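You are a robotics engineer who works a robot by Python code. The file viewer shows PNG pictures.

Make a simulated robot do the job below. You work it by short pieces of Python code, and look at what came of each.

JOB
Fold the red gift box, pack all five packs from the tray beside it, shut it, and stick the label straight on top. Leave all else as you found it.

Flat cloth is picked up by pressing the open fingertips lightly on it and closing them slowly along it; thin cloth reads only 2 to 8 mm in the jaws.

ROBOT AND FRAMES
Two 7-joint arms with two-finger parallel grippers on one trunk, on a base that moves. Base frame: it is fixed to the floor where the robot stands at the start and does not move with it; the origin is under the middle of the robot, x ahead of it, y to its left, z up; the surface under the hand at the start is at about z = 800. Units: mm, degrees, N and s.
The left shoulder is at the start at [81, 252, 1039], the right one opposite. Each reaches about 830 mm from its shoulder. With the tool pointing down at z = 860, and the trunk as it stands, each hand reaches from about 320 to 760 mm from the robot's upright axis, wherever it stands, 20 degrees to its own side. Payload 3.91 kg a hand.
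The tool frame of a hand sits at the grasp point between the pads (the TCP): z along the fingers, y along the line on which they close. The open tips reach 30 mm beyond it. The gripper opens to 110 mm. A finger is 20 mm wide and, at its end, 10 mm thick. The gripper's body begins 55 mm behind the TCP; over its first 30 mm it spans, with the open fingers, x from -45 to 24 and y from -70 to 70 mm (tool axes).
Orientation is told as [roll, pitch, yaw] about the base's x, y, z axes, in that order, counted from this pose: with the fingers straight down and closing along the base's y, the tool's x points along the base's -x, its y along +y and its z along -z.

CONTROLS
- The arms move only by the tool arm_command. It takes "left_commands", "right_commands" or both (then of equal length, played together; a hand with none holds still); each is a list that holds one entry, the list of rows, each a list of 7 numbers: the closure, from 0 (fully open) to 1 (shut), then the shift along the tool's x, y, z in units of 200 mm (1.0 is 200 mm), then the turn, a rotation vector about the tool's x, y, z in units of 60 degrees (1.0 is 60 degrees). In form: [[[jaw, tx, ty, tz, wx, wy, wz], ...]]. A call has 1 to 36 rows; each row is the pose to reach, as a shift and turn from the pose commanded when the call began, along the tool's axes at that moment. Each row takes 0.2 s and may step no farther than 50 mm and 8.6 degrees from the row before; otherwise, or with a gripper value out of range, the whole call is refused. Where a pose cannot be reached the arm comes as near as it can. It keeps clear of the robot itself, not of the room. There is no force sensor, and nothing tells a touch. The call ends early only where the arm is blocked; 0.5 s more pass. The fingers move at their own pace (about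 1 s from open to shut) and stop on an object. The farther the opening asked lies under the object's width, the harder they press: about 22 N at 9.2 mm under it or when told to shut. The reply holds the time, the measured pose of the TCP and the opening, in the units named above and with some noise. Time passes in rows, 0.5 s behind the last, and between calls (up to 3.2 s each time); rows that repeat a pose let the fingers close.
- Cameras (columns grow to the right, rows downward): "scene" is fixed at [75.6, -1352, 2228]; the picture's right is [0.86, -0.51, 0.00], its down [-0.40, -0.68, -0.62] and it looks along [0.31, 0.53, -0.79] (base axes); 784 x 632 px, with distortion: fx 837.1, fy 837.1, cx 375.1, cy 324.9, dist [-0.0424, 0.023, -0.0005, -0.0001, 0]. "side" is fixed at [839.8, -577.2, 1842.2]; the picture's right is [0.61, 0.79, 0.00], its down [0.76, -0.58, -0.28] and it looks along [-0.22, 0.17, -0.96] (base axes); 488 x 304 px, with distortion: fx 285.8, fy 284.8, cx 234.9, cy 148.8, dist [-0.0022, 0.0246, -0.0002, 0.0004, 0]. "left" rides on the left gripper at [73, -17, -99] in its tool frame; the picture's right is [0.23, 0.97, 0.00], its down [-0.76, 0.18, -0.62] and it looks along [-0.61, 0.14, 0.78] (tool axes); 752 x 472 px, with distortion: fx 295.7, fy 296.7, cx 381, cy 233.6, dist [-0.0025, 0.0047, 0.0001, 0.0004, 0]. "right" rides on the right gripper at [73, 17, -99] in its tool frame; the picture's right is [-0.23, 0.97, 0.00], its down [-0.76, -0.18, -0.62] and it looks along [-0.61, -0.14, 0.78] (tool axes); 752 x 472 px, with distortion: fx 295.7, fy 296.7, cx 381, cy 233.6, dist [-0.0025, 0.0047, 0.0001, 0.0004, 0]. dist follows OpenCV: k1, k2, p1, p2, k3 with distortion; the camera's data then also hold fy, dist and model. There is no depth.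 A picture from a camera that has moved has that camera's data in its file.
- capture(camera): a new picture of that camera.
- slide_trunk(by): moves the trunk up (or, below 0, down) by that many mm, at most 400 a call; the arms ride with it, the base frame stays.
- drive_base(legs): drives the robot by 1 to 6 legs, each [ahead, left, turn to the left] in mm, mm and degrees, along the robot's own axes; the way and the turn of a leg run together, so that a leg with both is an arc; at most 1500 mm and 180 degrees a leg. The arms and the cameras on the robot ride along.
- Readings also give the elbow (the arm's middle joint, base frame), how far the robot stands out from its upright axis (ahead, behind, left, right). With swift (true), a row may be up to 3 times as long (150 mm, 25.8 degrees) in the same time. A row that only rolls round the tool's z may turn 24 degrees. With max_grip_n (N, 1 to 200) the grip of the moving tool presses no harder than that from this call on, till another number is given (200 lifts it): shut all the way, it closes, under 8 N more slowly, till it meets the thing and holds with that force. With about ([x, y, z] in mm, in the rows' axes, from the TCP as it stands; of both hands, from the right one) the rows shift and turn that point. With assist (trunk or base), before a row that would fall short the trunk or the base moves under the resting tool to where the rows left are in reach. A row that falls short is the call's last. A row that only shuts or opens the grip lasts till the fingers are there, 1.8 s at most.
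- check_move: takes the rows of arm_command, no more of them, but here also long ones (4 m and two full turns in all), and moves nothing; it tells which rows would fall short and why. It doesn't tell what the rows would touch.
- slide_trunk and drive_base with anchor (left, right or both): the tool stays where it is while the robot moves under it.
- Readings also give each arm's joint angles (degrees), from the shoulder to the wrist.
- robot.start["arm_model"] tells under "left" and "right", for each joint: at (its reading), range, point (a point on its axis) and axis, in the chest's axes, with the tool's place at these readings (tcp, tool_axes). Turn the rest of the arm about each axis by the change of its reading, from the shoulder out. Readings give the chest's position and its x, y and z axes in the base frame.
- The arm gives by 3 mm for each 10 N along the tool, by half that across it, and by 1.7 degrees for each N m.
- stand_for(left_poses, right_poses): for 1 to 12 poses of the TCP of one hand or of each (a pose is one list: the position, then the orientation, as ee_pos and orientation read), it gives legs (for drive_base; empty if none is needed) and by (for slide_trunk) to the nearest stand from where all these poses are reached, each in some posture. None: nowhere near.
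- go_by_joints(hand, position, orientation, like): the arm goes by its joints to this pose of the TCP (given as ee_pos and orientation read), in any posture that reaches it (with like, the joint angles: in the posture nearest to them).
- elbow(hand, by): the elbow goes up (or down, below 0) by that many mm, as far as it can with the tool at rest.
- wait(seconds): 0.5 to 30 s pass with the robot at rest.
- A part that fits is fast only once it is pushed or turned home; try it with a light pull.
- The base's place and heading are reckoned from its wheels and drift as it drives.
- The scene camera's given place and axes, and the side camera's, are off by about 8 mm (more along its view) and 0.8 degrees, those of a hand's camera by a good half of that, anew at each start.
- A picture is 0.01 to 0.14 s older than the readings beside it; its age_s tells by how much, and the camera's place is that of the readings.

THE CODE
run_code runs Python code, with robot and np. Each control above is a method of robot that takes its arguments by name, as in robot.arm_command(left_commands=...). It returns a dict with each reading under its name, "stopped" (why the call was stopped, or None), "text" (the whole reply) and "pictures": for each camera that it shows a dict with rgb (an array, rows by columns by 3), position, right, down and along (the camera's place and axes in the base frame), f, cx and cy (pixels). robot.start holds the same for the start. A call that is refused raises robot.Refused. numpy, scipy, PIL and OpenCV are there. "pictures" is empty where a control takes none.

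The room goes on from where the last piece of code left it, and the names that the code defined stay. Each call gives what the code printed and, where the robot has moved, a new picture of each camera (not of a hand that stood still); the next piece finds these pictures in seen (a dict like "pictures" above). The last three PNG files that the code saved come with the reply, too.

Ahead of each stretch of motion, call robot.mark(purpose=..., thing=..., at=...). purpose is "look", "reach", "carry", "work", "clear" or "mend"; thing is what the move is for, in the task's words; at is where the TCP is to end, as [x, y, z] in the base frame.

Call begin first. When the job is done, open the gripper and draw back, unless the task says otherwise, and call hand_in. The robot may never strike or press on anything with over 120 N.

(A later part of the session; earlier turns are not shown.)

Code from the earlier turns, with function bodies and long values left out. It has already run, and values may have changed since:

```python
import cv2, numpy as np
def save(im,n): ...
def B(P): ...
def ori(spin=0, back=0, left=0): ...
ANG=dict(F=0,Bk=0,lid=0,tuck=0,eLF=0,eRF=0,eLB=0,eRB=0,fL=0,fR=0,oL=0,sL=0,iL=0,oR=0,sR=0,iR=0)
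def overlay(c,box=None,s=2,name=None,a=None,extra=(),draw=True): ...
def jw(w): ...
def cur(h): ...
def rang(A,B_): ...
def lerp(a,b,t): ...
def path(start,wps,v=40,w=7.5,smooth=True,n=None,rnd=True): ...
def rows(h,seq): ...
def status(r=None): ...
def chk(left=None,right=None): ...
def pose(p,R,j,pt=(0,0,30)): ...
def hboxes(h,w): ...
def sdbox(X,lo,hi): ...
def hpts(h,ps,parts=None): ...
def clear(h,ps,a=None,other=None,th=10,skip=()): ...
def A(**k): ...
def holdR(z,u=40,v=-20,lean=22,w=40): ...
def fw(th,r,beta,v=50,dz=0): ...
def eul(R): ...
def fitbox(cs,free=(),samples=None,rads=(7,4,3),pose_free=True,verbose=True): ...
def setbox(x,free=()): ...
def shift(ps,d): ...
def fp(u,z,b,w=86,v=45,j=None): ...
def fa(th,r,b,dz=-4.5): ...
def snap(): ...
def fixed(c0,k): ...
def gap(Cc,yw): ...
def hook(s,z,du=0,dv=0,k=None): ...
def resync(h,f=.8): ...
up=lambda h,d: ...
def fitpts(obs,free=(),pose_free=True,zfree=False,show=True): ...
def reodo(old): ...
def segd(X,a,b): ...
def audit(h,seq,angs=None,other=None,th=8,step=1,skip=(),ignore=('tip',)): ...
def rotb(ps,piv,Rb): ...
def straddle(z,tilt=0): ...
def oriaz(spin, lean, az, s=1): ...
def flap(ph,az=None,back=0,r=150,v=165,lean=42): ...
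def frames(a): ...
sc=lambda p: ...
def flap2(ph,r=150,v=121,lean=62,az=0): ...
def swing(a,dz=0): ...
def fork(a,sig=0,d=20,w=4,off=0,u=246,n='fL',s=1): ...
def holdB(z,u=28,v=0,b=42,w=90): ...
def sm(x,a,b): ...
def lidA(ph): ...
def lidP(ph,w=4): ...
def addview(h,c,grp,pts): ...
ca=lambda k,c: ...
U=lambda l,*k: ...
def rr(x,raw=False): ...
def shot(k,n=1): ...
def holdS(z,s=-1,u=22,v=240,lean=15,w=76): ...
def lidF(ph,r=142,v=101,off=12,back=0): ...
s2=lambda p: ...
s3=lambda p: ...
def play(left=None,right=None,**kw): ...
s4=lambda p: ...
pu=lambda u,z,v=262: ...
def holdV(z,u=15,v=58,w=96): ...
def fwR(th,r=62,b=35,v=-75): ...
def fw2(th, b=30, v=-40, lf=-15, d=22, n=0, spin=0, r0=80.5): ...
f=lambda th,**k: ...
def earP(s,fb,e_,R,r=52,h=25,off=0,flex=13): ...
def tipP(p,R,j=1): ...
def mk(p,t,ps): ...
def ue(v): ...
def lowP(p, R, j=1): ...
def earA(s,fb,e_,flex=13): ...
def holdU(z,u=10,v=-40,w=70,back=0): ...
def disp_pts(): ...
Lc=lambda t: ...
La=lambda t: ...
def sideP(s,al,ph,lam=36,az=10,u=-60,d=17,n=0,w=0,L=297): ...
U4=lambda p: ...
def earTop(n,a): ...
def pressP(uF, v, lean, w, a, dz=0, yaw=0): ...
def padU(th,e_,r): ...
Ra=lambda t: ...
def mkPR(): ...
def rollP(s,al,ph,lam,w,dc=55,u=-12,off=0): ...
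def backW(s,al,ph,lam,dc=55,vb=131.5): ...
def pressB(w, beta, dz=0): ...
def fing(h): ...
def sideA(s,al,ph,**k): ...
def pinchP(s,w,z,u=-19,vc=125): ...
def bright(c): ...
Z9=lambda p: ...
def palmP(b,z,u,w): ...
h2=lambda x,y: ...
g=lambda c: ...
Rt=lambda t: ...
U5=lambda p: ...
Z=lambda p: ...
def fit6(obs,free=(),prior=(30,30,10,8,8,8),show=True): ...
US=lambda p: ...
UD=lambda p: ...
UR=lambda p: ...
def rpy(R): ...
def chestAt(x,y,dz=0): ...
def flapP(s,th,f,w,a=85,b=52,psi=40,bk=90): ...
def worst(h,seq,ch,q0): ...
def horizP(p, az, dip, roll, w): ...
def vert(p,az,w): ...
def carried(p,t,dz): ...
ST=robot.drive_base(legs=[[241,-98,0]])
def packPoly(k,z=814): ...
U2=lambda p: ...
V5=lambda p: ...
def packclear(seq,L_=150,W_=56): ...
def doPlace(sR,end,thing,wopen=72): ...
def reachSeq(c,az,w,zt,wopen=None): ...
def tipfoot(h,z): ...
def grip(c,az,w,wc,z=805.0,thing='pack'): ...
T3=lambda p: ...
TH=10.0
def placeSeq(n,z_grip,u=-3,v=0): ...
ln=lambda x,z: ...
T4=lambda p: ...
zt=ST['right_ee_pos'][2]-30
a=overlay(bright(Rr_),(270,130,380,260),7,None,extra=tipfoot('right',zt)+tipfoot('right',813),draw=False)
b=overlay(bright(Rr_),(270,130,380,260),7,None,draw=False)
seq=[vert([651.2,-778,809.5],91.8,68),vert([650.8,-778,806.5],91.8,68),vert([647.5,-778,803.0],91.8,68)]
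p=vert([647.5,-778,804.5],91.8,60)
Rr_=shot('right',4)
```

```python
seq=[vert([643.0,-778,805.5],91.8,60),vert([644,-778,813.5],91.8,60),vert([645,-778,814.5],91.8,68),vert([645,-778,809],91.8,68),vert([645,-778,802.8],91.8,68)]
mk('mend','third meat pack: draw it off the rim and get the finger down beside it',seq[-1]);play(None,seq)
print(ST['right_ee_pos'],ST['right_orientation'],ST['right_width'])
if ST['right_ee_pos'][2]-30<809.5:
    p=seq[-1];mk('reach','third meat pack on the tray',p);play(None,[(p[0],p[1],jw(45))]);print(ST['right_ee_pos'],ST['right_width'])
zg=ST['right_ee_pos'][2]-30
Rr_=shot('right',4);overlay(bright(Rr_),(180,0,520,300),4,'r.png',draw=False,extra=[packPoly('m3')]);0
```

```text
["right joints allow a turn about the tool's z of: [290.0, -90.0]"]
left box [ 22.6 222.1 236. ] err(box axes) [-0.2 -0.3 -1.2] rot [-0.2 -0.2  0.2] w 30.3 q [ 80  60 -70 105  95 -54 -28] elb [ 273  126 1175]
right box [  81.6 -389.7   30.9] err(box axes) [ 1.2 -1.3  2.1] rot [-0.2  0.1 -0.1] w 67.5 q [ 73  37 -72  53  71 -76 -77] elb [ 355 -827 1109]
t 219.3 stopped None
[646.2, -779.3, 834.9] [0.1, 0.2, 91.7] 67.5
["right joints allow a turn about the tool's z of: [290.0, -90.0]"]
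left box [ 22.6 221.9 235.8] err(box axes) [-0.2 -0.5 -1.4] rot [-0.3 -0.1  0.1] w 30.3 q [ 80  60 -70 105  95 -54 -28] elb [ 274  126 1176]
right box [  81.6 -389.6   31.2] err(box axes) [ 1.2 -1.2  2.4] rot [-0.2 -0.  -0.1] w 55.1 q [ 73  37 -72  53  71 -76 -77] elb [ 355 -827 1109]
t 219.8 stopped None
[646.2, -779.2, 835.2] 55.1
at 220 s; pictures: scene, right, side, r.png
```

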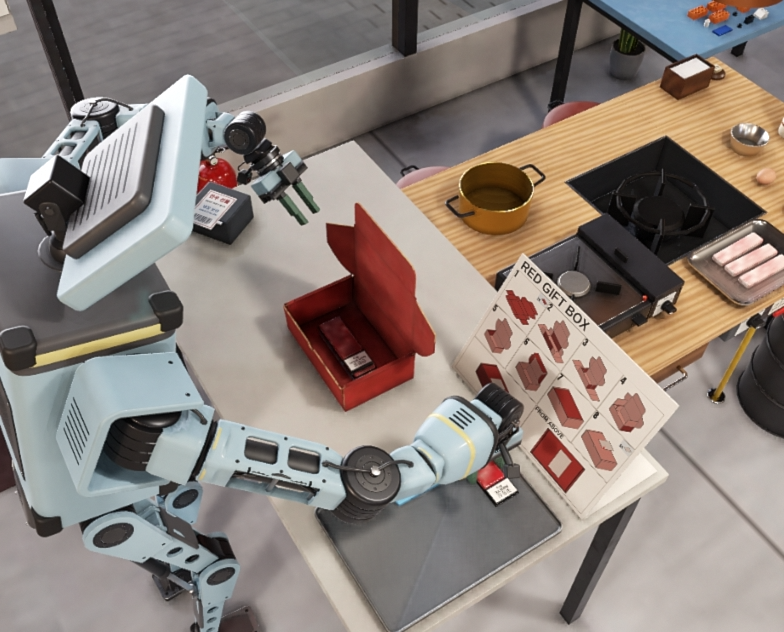

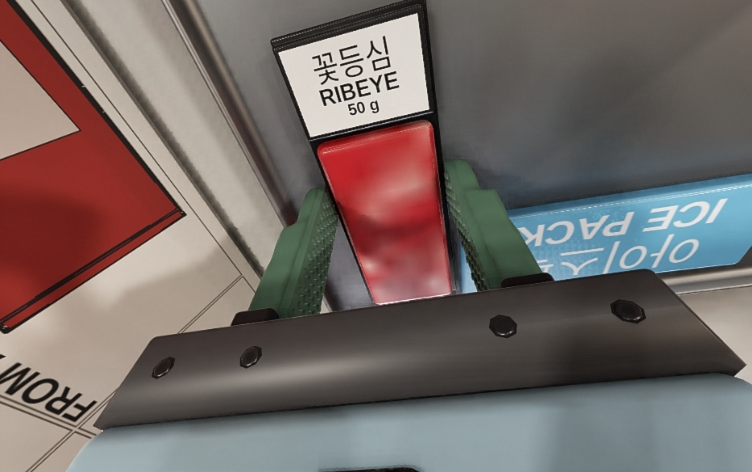

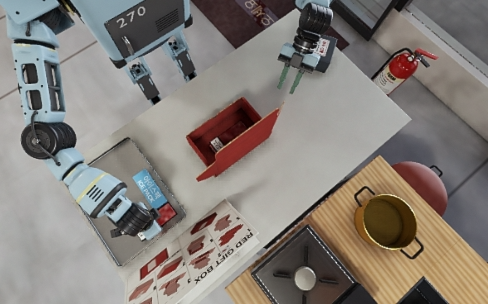

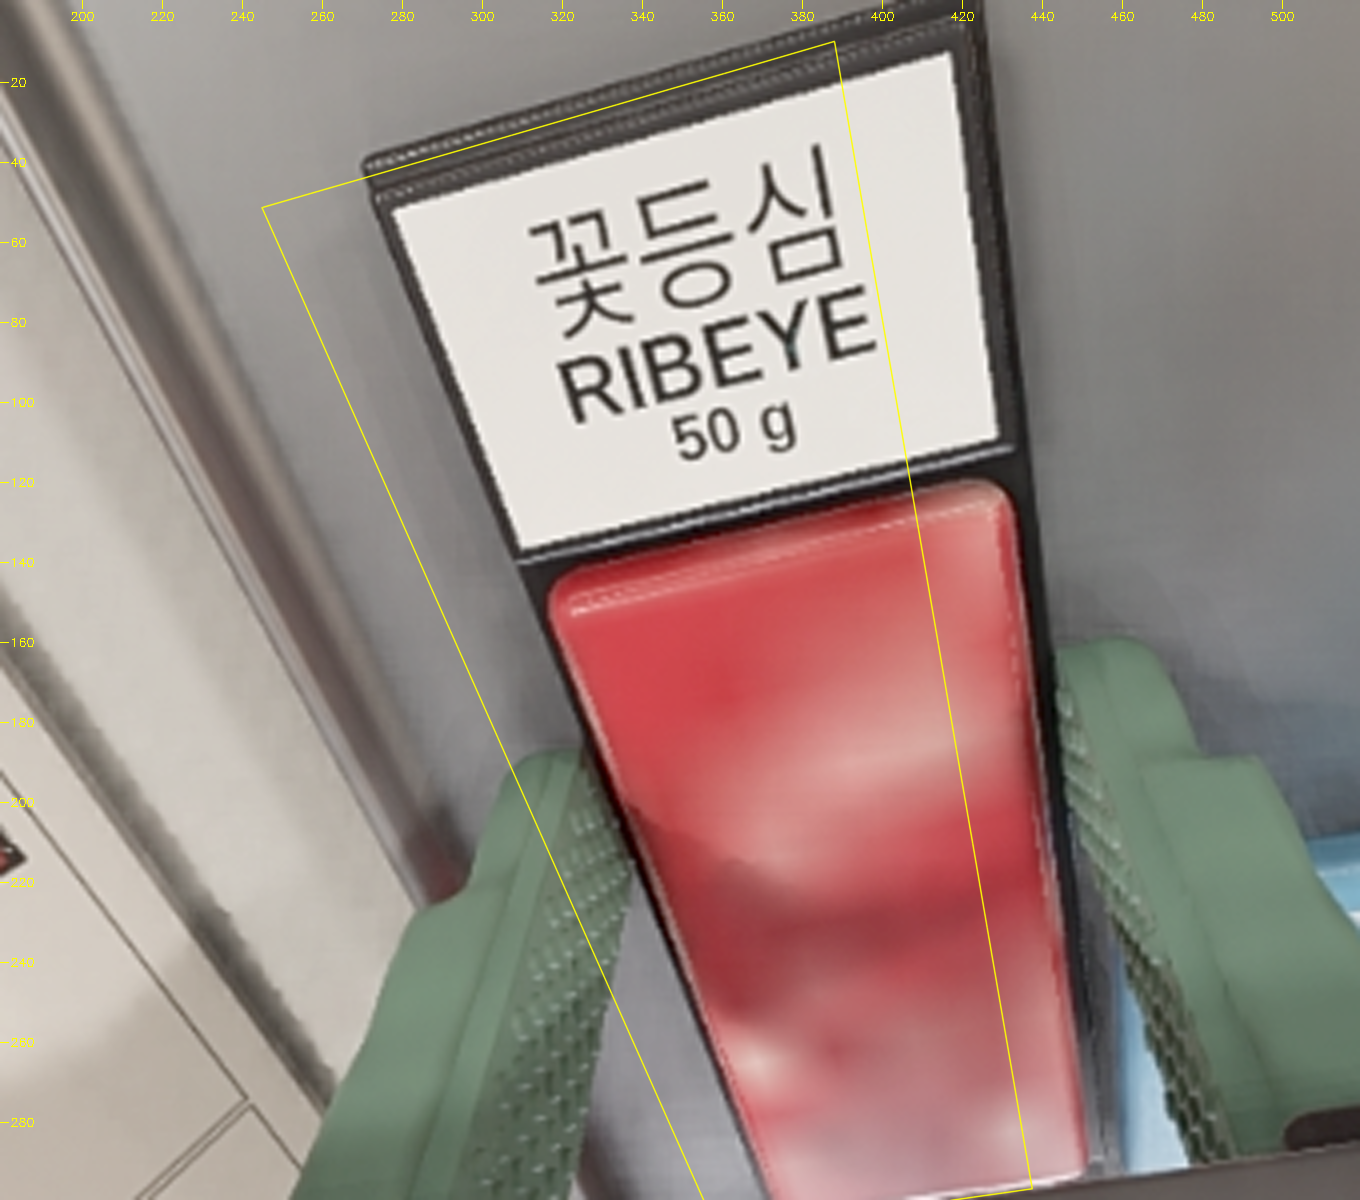

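```python
resync('right',.7)
sR,end=placeSeq(3,zg,u=-4,v=1);print(packclear(sR))
audit('right',sR,None,cur('left'),th=16,step=1,ignore=('xx',))
ok=min(min([v for k,v in clear('right',p,None,None,10).items() if k!='zmin'] or [99]) for p in sR)>8 and min(packclear(sR))>15
print(ok)
if ok:
    doPlace(sR,end,'third meat pack into the box')
    cs2={k:shot(k,4) for k in ['left','right']}
    overlay(bright(cs2['left']),(170,0,370,140),6,'l.png',draw=False)
```

```text
[164, 129, 90, 60, 51, 39, 36, 35, 33, 30, 40, 47, 47]
0 ik 0.0 37 elz 1122 {'zmin': 26.8, 'fore': 178}
1 ik 0.0 35 elz 1144 {'zmin': 60.9, 'fore': 183}
2 ik 0.0 35 elz 1160 {'zmin': 78.6, 'fore': 179}
3 ik 0.0 34 elz 1173 {'zmin': 93.8, 'fore': 176}
4 ik 0.0 34 elz 1184 {'zmin': 108.0, 'fore': 174}
5 ik 0.0 33 elz 1191 {'zmin': 117.2, 'fore': 166}
6 ik 0.0 33 elz 1191 {'zmin': 117.9, 'fore': 143}
7 ik 0.0 33 elz 1190 {'zmin': 116.4, 'fore': 114}
8 ik 0.0 34 elz 1189 {'zmin': 114.9, 'fore': 90}
9 ik 0.0 34 elz 1187 {'zmin': 111.6, 'fore': 76}
10 ik 0.0 32 elz 1174 {'zmin': 91.3, 'fore': 69}
11 ik 0.0 29 elz 1148 {'zmin': 48.4, 'fore': 68}
12 ik 0.0 28 elz 1136 {'zmin': 30.9, 'fore': 69}
True
["right joints allow a turn about the tool's z of: [220.0, -150.0]"]
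left box [ 22.6 222.  235.6] err(box axes) [-0.2 -0.4 -1.6] rot [-0.3 -0.1  0.1] w 30.3 q [ 80  60 -70 105  95 -54 -28] elb [ 271  126 1174]
right box [-4.9  1.2 59.3] err(box axes) [-0.9  0.2 -1.6] rot [-0.2  0.1  0. ] w 55.1 q [ 74   5 -80  70  61 -87 -27] elb [ 396 -653 1083]
t 223.1 stopped None
tips [-4.9  1.2 29.3] w 55.1
at 223 s; pictures: scene, right, side, l.png
```

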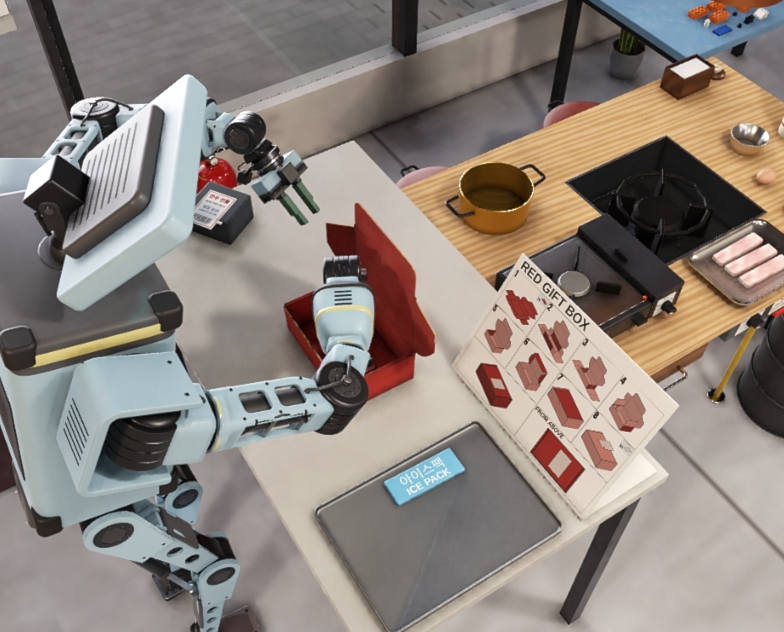

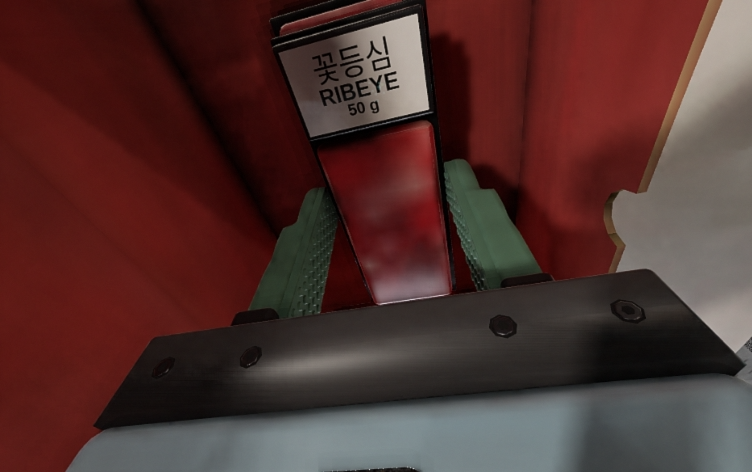

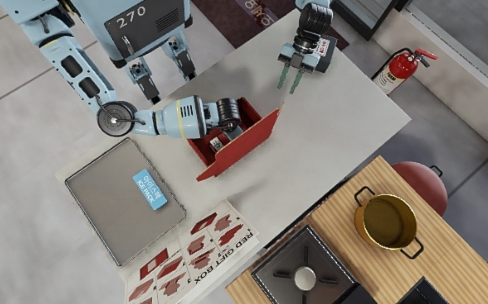

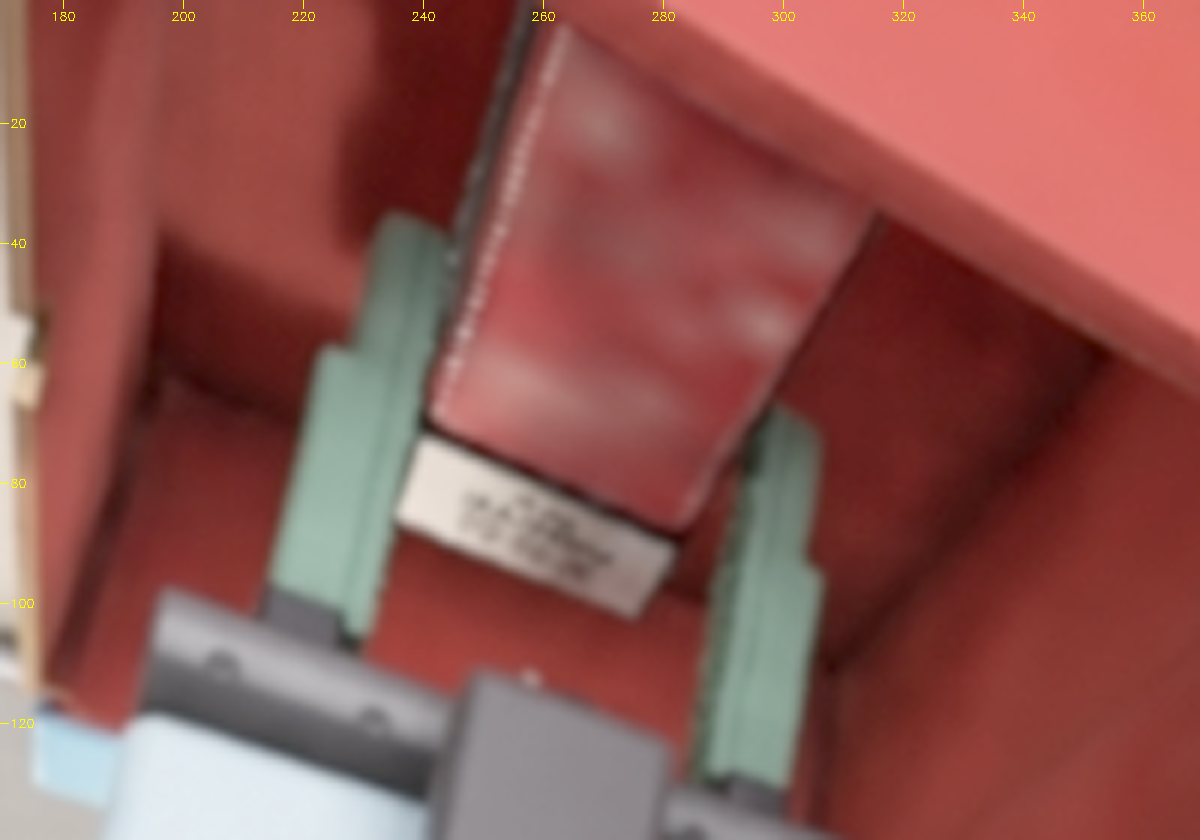

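```python
r0=cur('right');b0=B(r0[0]+30*r0[1][:,2]);op=(r0[0],r0[1],jw(70))
tgt=vert([536.5,-735.0,826],0.2,70)
up=tipP([b0[0]-3,b0[1]-14,106],lerp(r0,tgt,.04)[1],jw(70));pm=tipP([-16,-190,108],lerp(r0,tgt,.5)[1],jw(70));ab=(tgt[0]+[0,8,42],lerp(r0,tgt,.93)[1],jw(70))
sR=[op]+path(op,[up,pm,ab,tgt],v=46,w=8.3)
audit('right',sR,None,cur('left'),th=14,step=1,ignore=('xx',))
ok=min(min([v for k,v in clear('right',p,None,None,10).items() if k!='zmin'] or [99]) for p in sR)>5
if ok:
    mk('reach','last ice pack on the tray',tgt);play(None,sR)
    Rr_=shot('right',4);print(ST['right_ee_pos'],ST['right_orientation'])
    overlay(bright(Rr_),(220,0,560,310),4,'r.png',extra=[packPoly('ice1')]+tipfoot('right',812),draw=False)
```

```text
0 ik 0.0 28 elz 1109 {'zmin': 30.9, 'fore': 72}
1 ik 0.0 30 elz 1137 {'zmin': 57.7, 'fore': 70}
2 ik 0.0 33 elz 1171 {'zmin': 96.3, 'fore': 71}
3 ik 0.0 33 elz 1180 {'zmin': 105.7, 'fore': 79}
4 ik 0.0 34 elz 1183 {'zmin': 106.9, 'fore': 94}
5 ik 0.0 34 elz 1186 {'zmin': 107.3, 'fore': 113}
6 ik 0.0 35 elz 1188 {'zmin': 106.6, 'fore': 136}
7 ik 0.0 35 elz 1188 {'zmin': 103.4, 'fore': 155}
8 ik 0.0 36 elz 1186 {'zmin': 96.3, 'fore': 168}
9 ik 0.0 37 elz 1183 {'zmin': 87.5, 'fore': 183}
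10 ik 0.0 38 elz 1180 {'zmin': 78.2, 'fore': 199}
11 ik 0.0 40 elz 1176 {'zmin': 66.8, 'fore': 215}
12 ik 0.0 42 elz 1163 {'zmin': 39.9, 'fore': 221}
13 ik 0.0 44 elz 1153 {'zmin': 22.0, 'fore': 218}
["right joints allow a turn about the tool's z of: [200.0, -210.0]"]
left box [ 22.7 222.1 235.5] err(box axes) [-0.1 -0.3 -1.7] rot [-0.3 -0.1  0.1] w 30.3 q [ 80  60 -70 105  95 -54 -28] elb [ 271  126 1174]
right box [ -30.1 -346.    52.7] err(box axes) [-2.5 -1.7  0.7] rot [ 0.1 -0.2  0. ] w 70.3 q [ 57  51 -59  94  63 -85  36] elb [ 273 -895 1087]
t 226.6 stopped None
[534.0, -736.7, 856.7] [0.1, -0.2, 0.2]
at 227 s; pictures: scene, right, side, r.png
```

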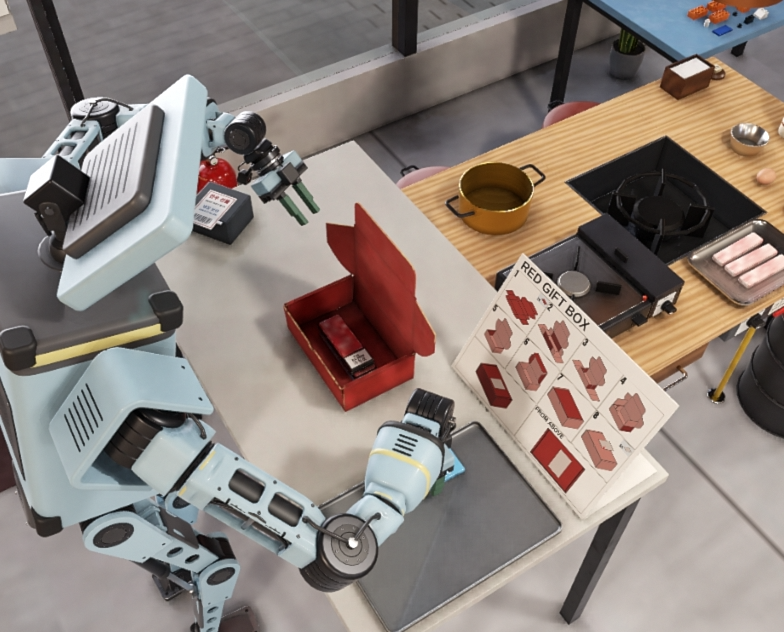

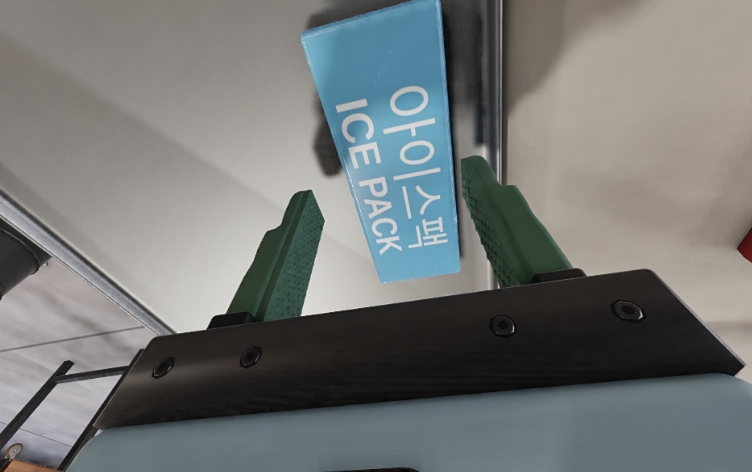

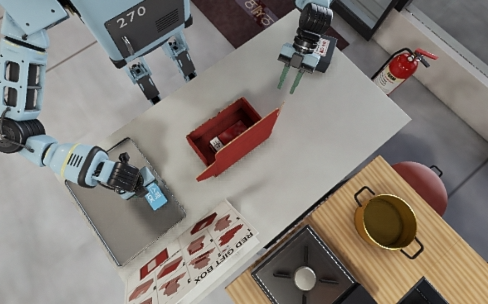

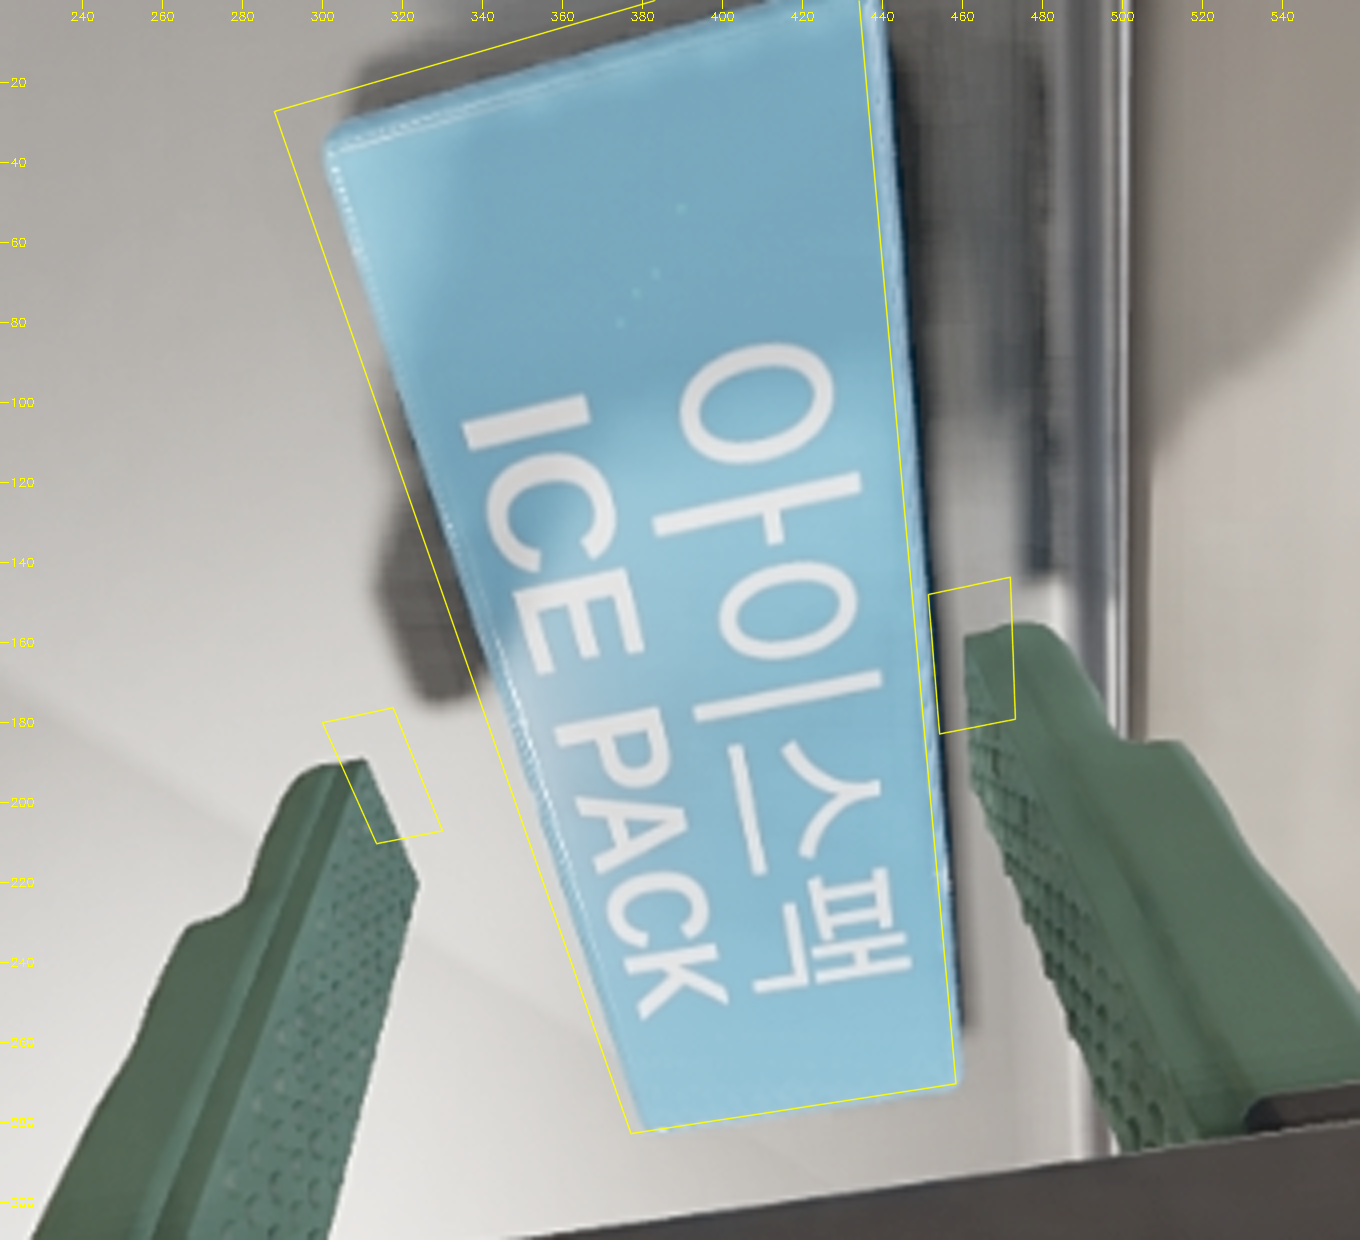

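```python
zg=grip([539,-731.0],0.3,70,46,z=804.8,thing='last ice pack on the tray')
if zg<808 and 53<ST['right_width']<57:
    resync('right',.6)
    r0=cur('right');j=r0[2];Rb=ori(90)
    end=tipP([-4,1,4*TH+(zg-804.6)],Rb,j);ab=tipP([-6,-6,112],Rb,j)
    up=(r0[0]+[0,0,58],lerp(r0,end,.12)[1],j);pm=tipP([-22,-215,120],lerp(r0,end,.68)[1],j);pm2=tipP([-10,-110,117],Rb,j)
    sR=path(r0,[up,pm,pm2,ab,end],v=46,w=8.3);print(packclear(sR))
    audit('right',sR,None,cur('left'),th=16,step=1,ignore=('xx',))
    ok=min(min([v for k,v in clear('right',p,None,None,10).items() if k!='zmin'] or [99]) for p in sR)>8 and min(packclear(sR))>12
    print(ok)
    if ok:
        doPlace(sR,end,'last ice pack into the box')
        cs2={k:shot(k,4) for k in ['left','right']}
        overlay(bright(cs2['left']),(170,0,370,140),6,'l.png',draw=False)
```

```text
["right joints allow a turn about the tool's z of: [200.0, -210.0]"]
left box [ 23.4 221.3 234.5] err(box axes) [ 0.7 -1.1 -2.7] rot [-0.4 -0.1 -0. ] w 30.3 q [ 80  60 -70 105  95 -54 -28] elb [ 272  129 1174]
right box [ -25.2 -342.    30.6] err(box axes) [-0.1 -1.7 -0.2] rot [ 0.1 -0.2  0. ] w 55.3 q [ 56  49 -60  90  61 -83  35] elb [ 276 -888 1078]
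t 227.9 stopped None
[538.9, -732.7, 834.6] 55.3
[165, 138, 113, 93, 79, 62, 43, 34, 36, 37, 36, 35, 33, 40, 47, 47]
0 ik 0.0 34 elz 1107 {'zmin': 25.7, 'fore': 215}
1 ik 0.0 34 elz 1134 {'zmin': 53.6, 'fore': 217}
2 ik 0.0 35 elz 1151 {'zmin': 68.2, 'fore': 212}
3 ik 0.0 35 elz 1163 {'zmin': 79.6, 'fore': 204}
4 ik 0.0 34 elz 1170 {'zmin': 89.0, 'fore': 196}
5 ik 0.0 34 elz 1177 {'zmin': 98.5, 'fore': 188}
6 ik 0.0 34 elz 1183 {'zmin': 106.6, 'fore': 181}
7 ik 0.0 34 elz 1188 {'zmin': 113.5, 'fore': 173}
8 ik 0.0 33 elz 1191 {'zmin': 117.5, 'fore': 163}
9 ik 0.0 34 elz 1193 {'zmin': 118.6, 'fore': 143}
10 ik 0.0 34 elz 1193 {'zmin': 117.6, 'fore': 120}
11 ik 0.0 34 elz 1192 {'zmin': 116.1, 'fore': 95}
12 ik 0.0 34 elz 1190 {'zmin': 114.1, 'fore': 78}
13 ik 0.0 32 elz 1180 {'zmin': 98.6, 'fore': 70}
14 ik 0.0 29 elz 1155 {'zmin': 57.2, 'fore': 68}
15 ik 0.0 29 elz 1143 {'zmin': 40.0, 'fore': 68}
True
["right joints allow a turn about the tool's z of: [220.0, -150.0]"]
left box [ 23.4 221.4 234.6] err(box axes) [ 0.7 -1.  -2.6] rot [-0.3 -0.1 -0.1] w 30.3 q [ 80  60 -70 105  95 -54 -28] elb [ 274  127 1176]
right box [-4.   3.5 69.9] err(box axes) [ 0.   2.5 -0.1] rot [0.1 0.3 0.1] w 55.4 q [ 74   4 -78  70  60 -89 -28] elb [ 396 -647 1087]
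t 231.7 stopped None
tips [-4.   3.5 39.9] w 55.4
at 232 s; pictures: scene, right, side, l.png
```

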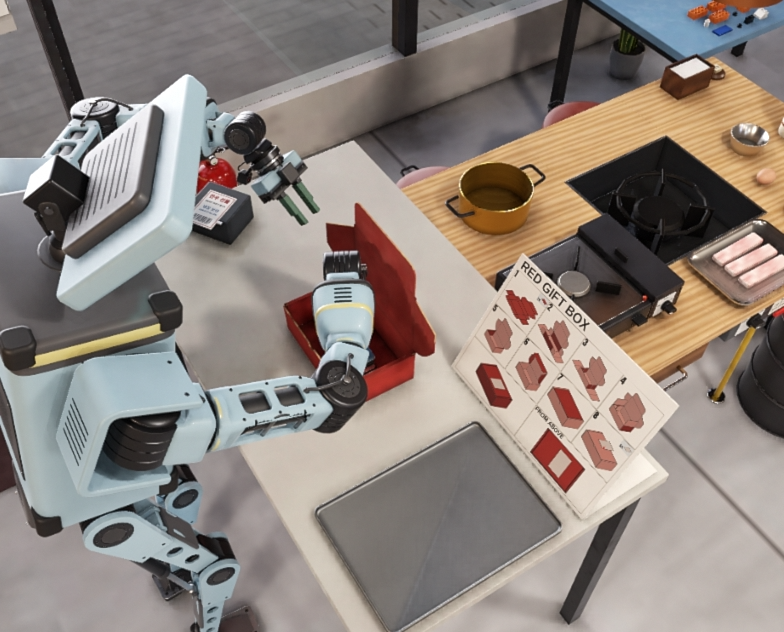

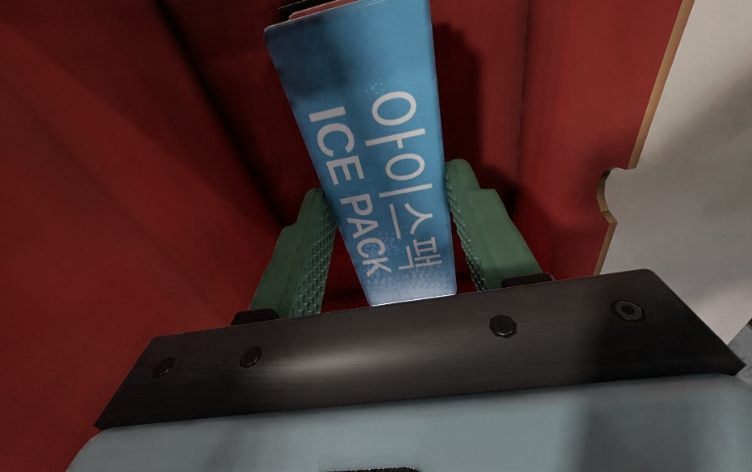

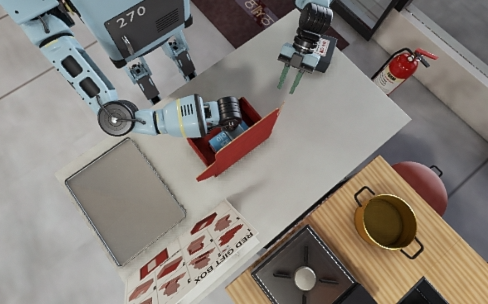

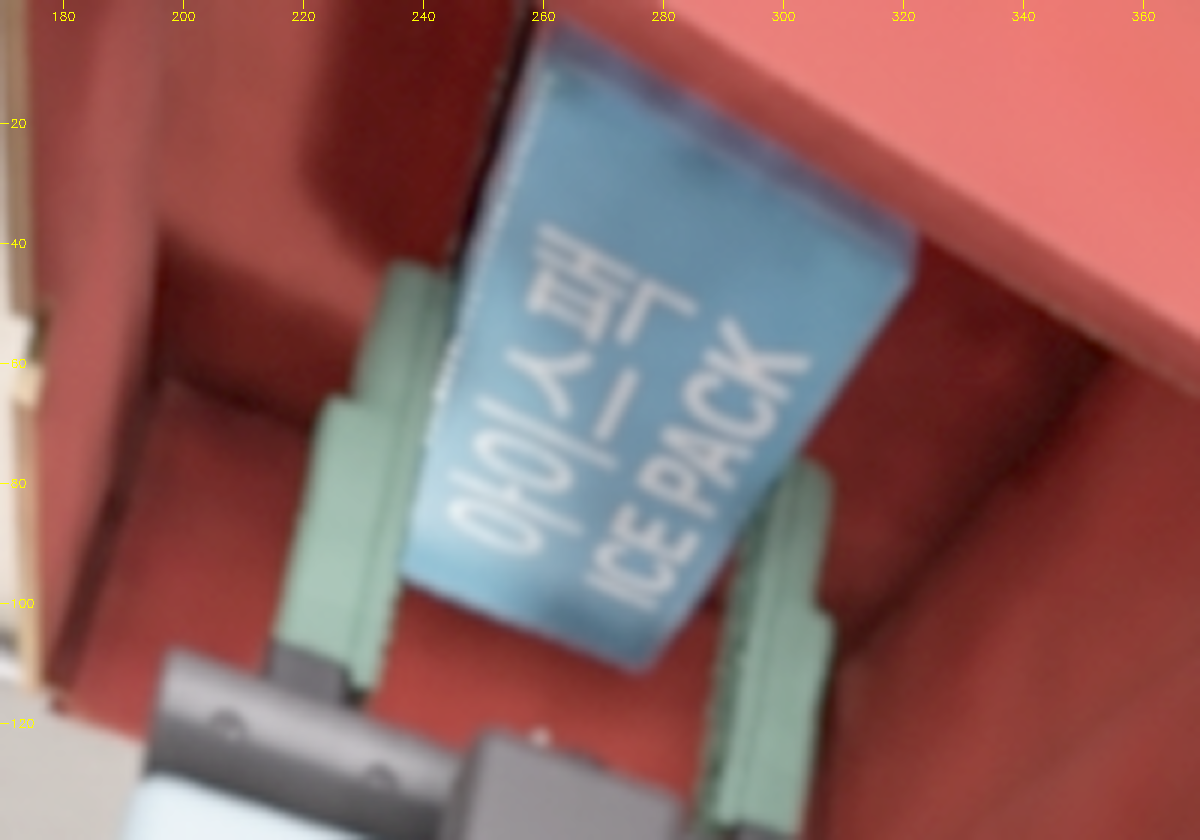

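```python
TH0=180-ANG['Bk']-ANG['lid'];print(TH0,ANG)
def backoff(p,d): return (p[0]-d*p[1][:,2],p[1],p[2])
r0=cur('right');b0=B(r0[0]+30*r0[1][:,2]);op=(r0[0],r0[1],jw(70))
preR=backoff(flapP(-1,TH0,0,30,bk=ANG['Bk']),68)
up=tipP([b0[0]-3,b0[1]-12,108],r0[1],jw(66));m1_=tipP([-4,-150,175],lerp(r0,preR,.55)[1],jw(45));m2_=tipP([48,-232,222],lerp(r0,preR,.92)[1],jw(30))
sR=[op]+path(op,[up,m1_,m2_,preR],v=46,w=8.3)
audit('right',sR,None,cur('left'),th=14,step=1,ignore=('xx',));chk(None,sR)
ok=min(min([v for k,v in clear('right',p,None,None,10).items() if k!='zmin'] or [99]) for p in sR)>7
if ok:
    mk('reach','right flap of the lid',preR);play(None,sR)
    cs={k:shot(k,4) for k in ['scene','side','left','right']}
    overlay(bright(cs['scene']),(230,170,480,440),5,'sc.png');overlay(bright(cs['left']),(130,0,520,310),4,'l.png');overlay(bright(cs['right']),(230,0,620,310),4,'r.png')
```

```text
91.13351350064661 {'F': np.float64(85.56462338796537), 'Bk': np.float64(87.01221777304326), 'lid': np.float64(1.854268726310118), 'tuck': np.float64(0.5997631752699161), 'eLF': 90, 'eRF': 90, 'eLB': 90, 'eRB': 90, 'fL': np.float64(30.357459756736144), 'fR': np.float64(0.09154991638736423), 'oL': 90, 'sL': 90, 'iL': 90, 'oR': 90, 'sR': 90, 'iR': 90, 'tilt': 0}
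0 ik 0.0 29 elz 1114 {'zmin': 40.0, 'fore': 71}
1 ik 0.0 30 elz 1142 {'zmin': 64.2, 'fore': 69}
2 ik 0.0 34 elz 1171 {'zmin': 101.3, 'fore': 71}
3 ik 0.0 36 elz 1181 {'zmin': 123.8, 'fore': 85}
4 ik 0.0 38 elz 1184 {'zmin': 140.0, 'fore': 114}
5 ik 0.0 41 elz 1185 {'zmin': 156.0, 'fore': 151}
6 ik 0.0 42 elz 1186 {'zmin': 172.5, 'fore': 189}
7 ik 0.0 42 elz 1186 {'zmin': 189.0, 'fore': 210}
8 ik 0.0 40 elz 1185 {'zmin': 205.1, 'fore': 229}
9 ik 0.0 37 elz 1177 {'zmin': 211.2, 'fore': 221}
10 ik 0.0 36 elz 1173 {'zmin': 208.6, 'fore': 209}
11 rows: every row is in reach
["right joints allow a turn about the tool's z of: [240.0, -100.0]"]
left box [ 23.3 221.1 234.7] err(box axes) [ 0.6 -1.3 -2.5] rot [-0.4 -0.1 -0.1] w 30.3 q [ 80  60 -70 105  95 -54 -28] elb [ 274  127 1176]
right box [  87.5 -230.9  240. ] err(box axes) [-0.4  1.1  1.6] rot [0.  0.2 0.2] w 30.3 q [ 76  35 -47  67  96 -90 -65] elb [ 363 -826 1128]
t 234.7 stopped None
at 235 s; pictures: scene, right, side, sc.png, l.png, r.png
```

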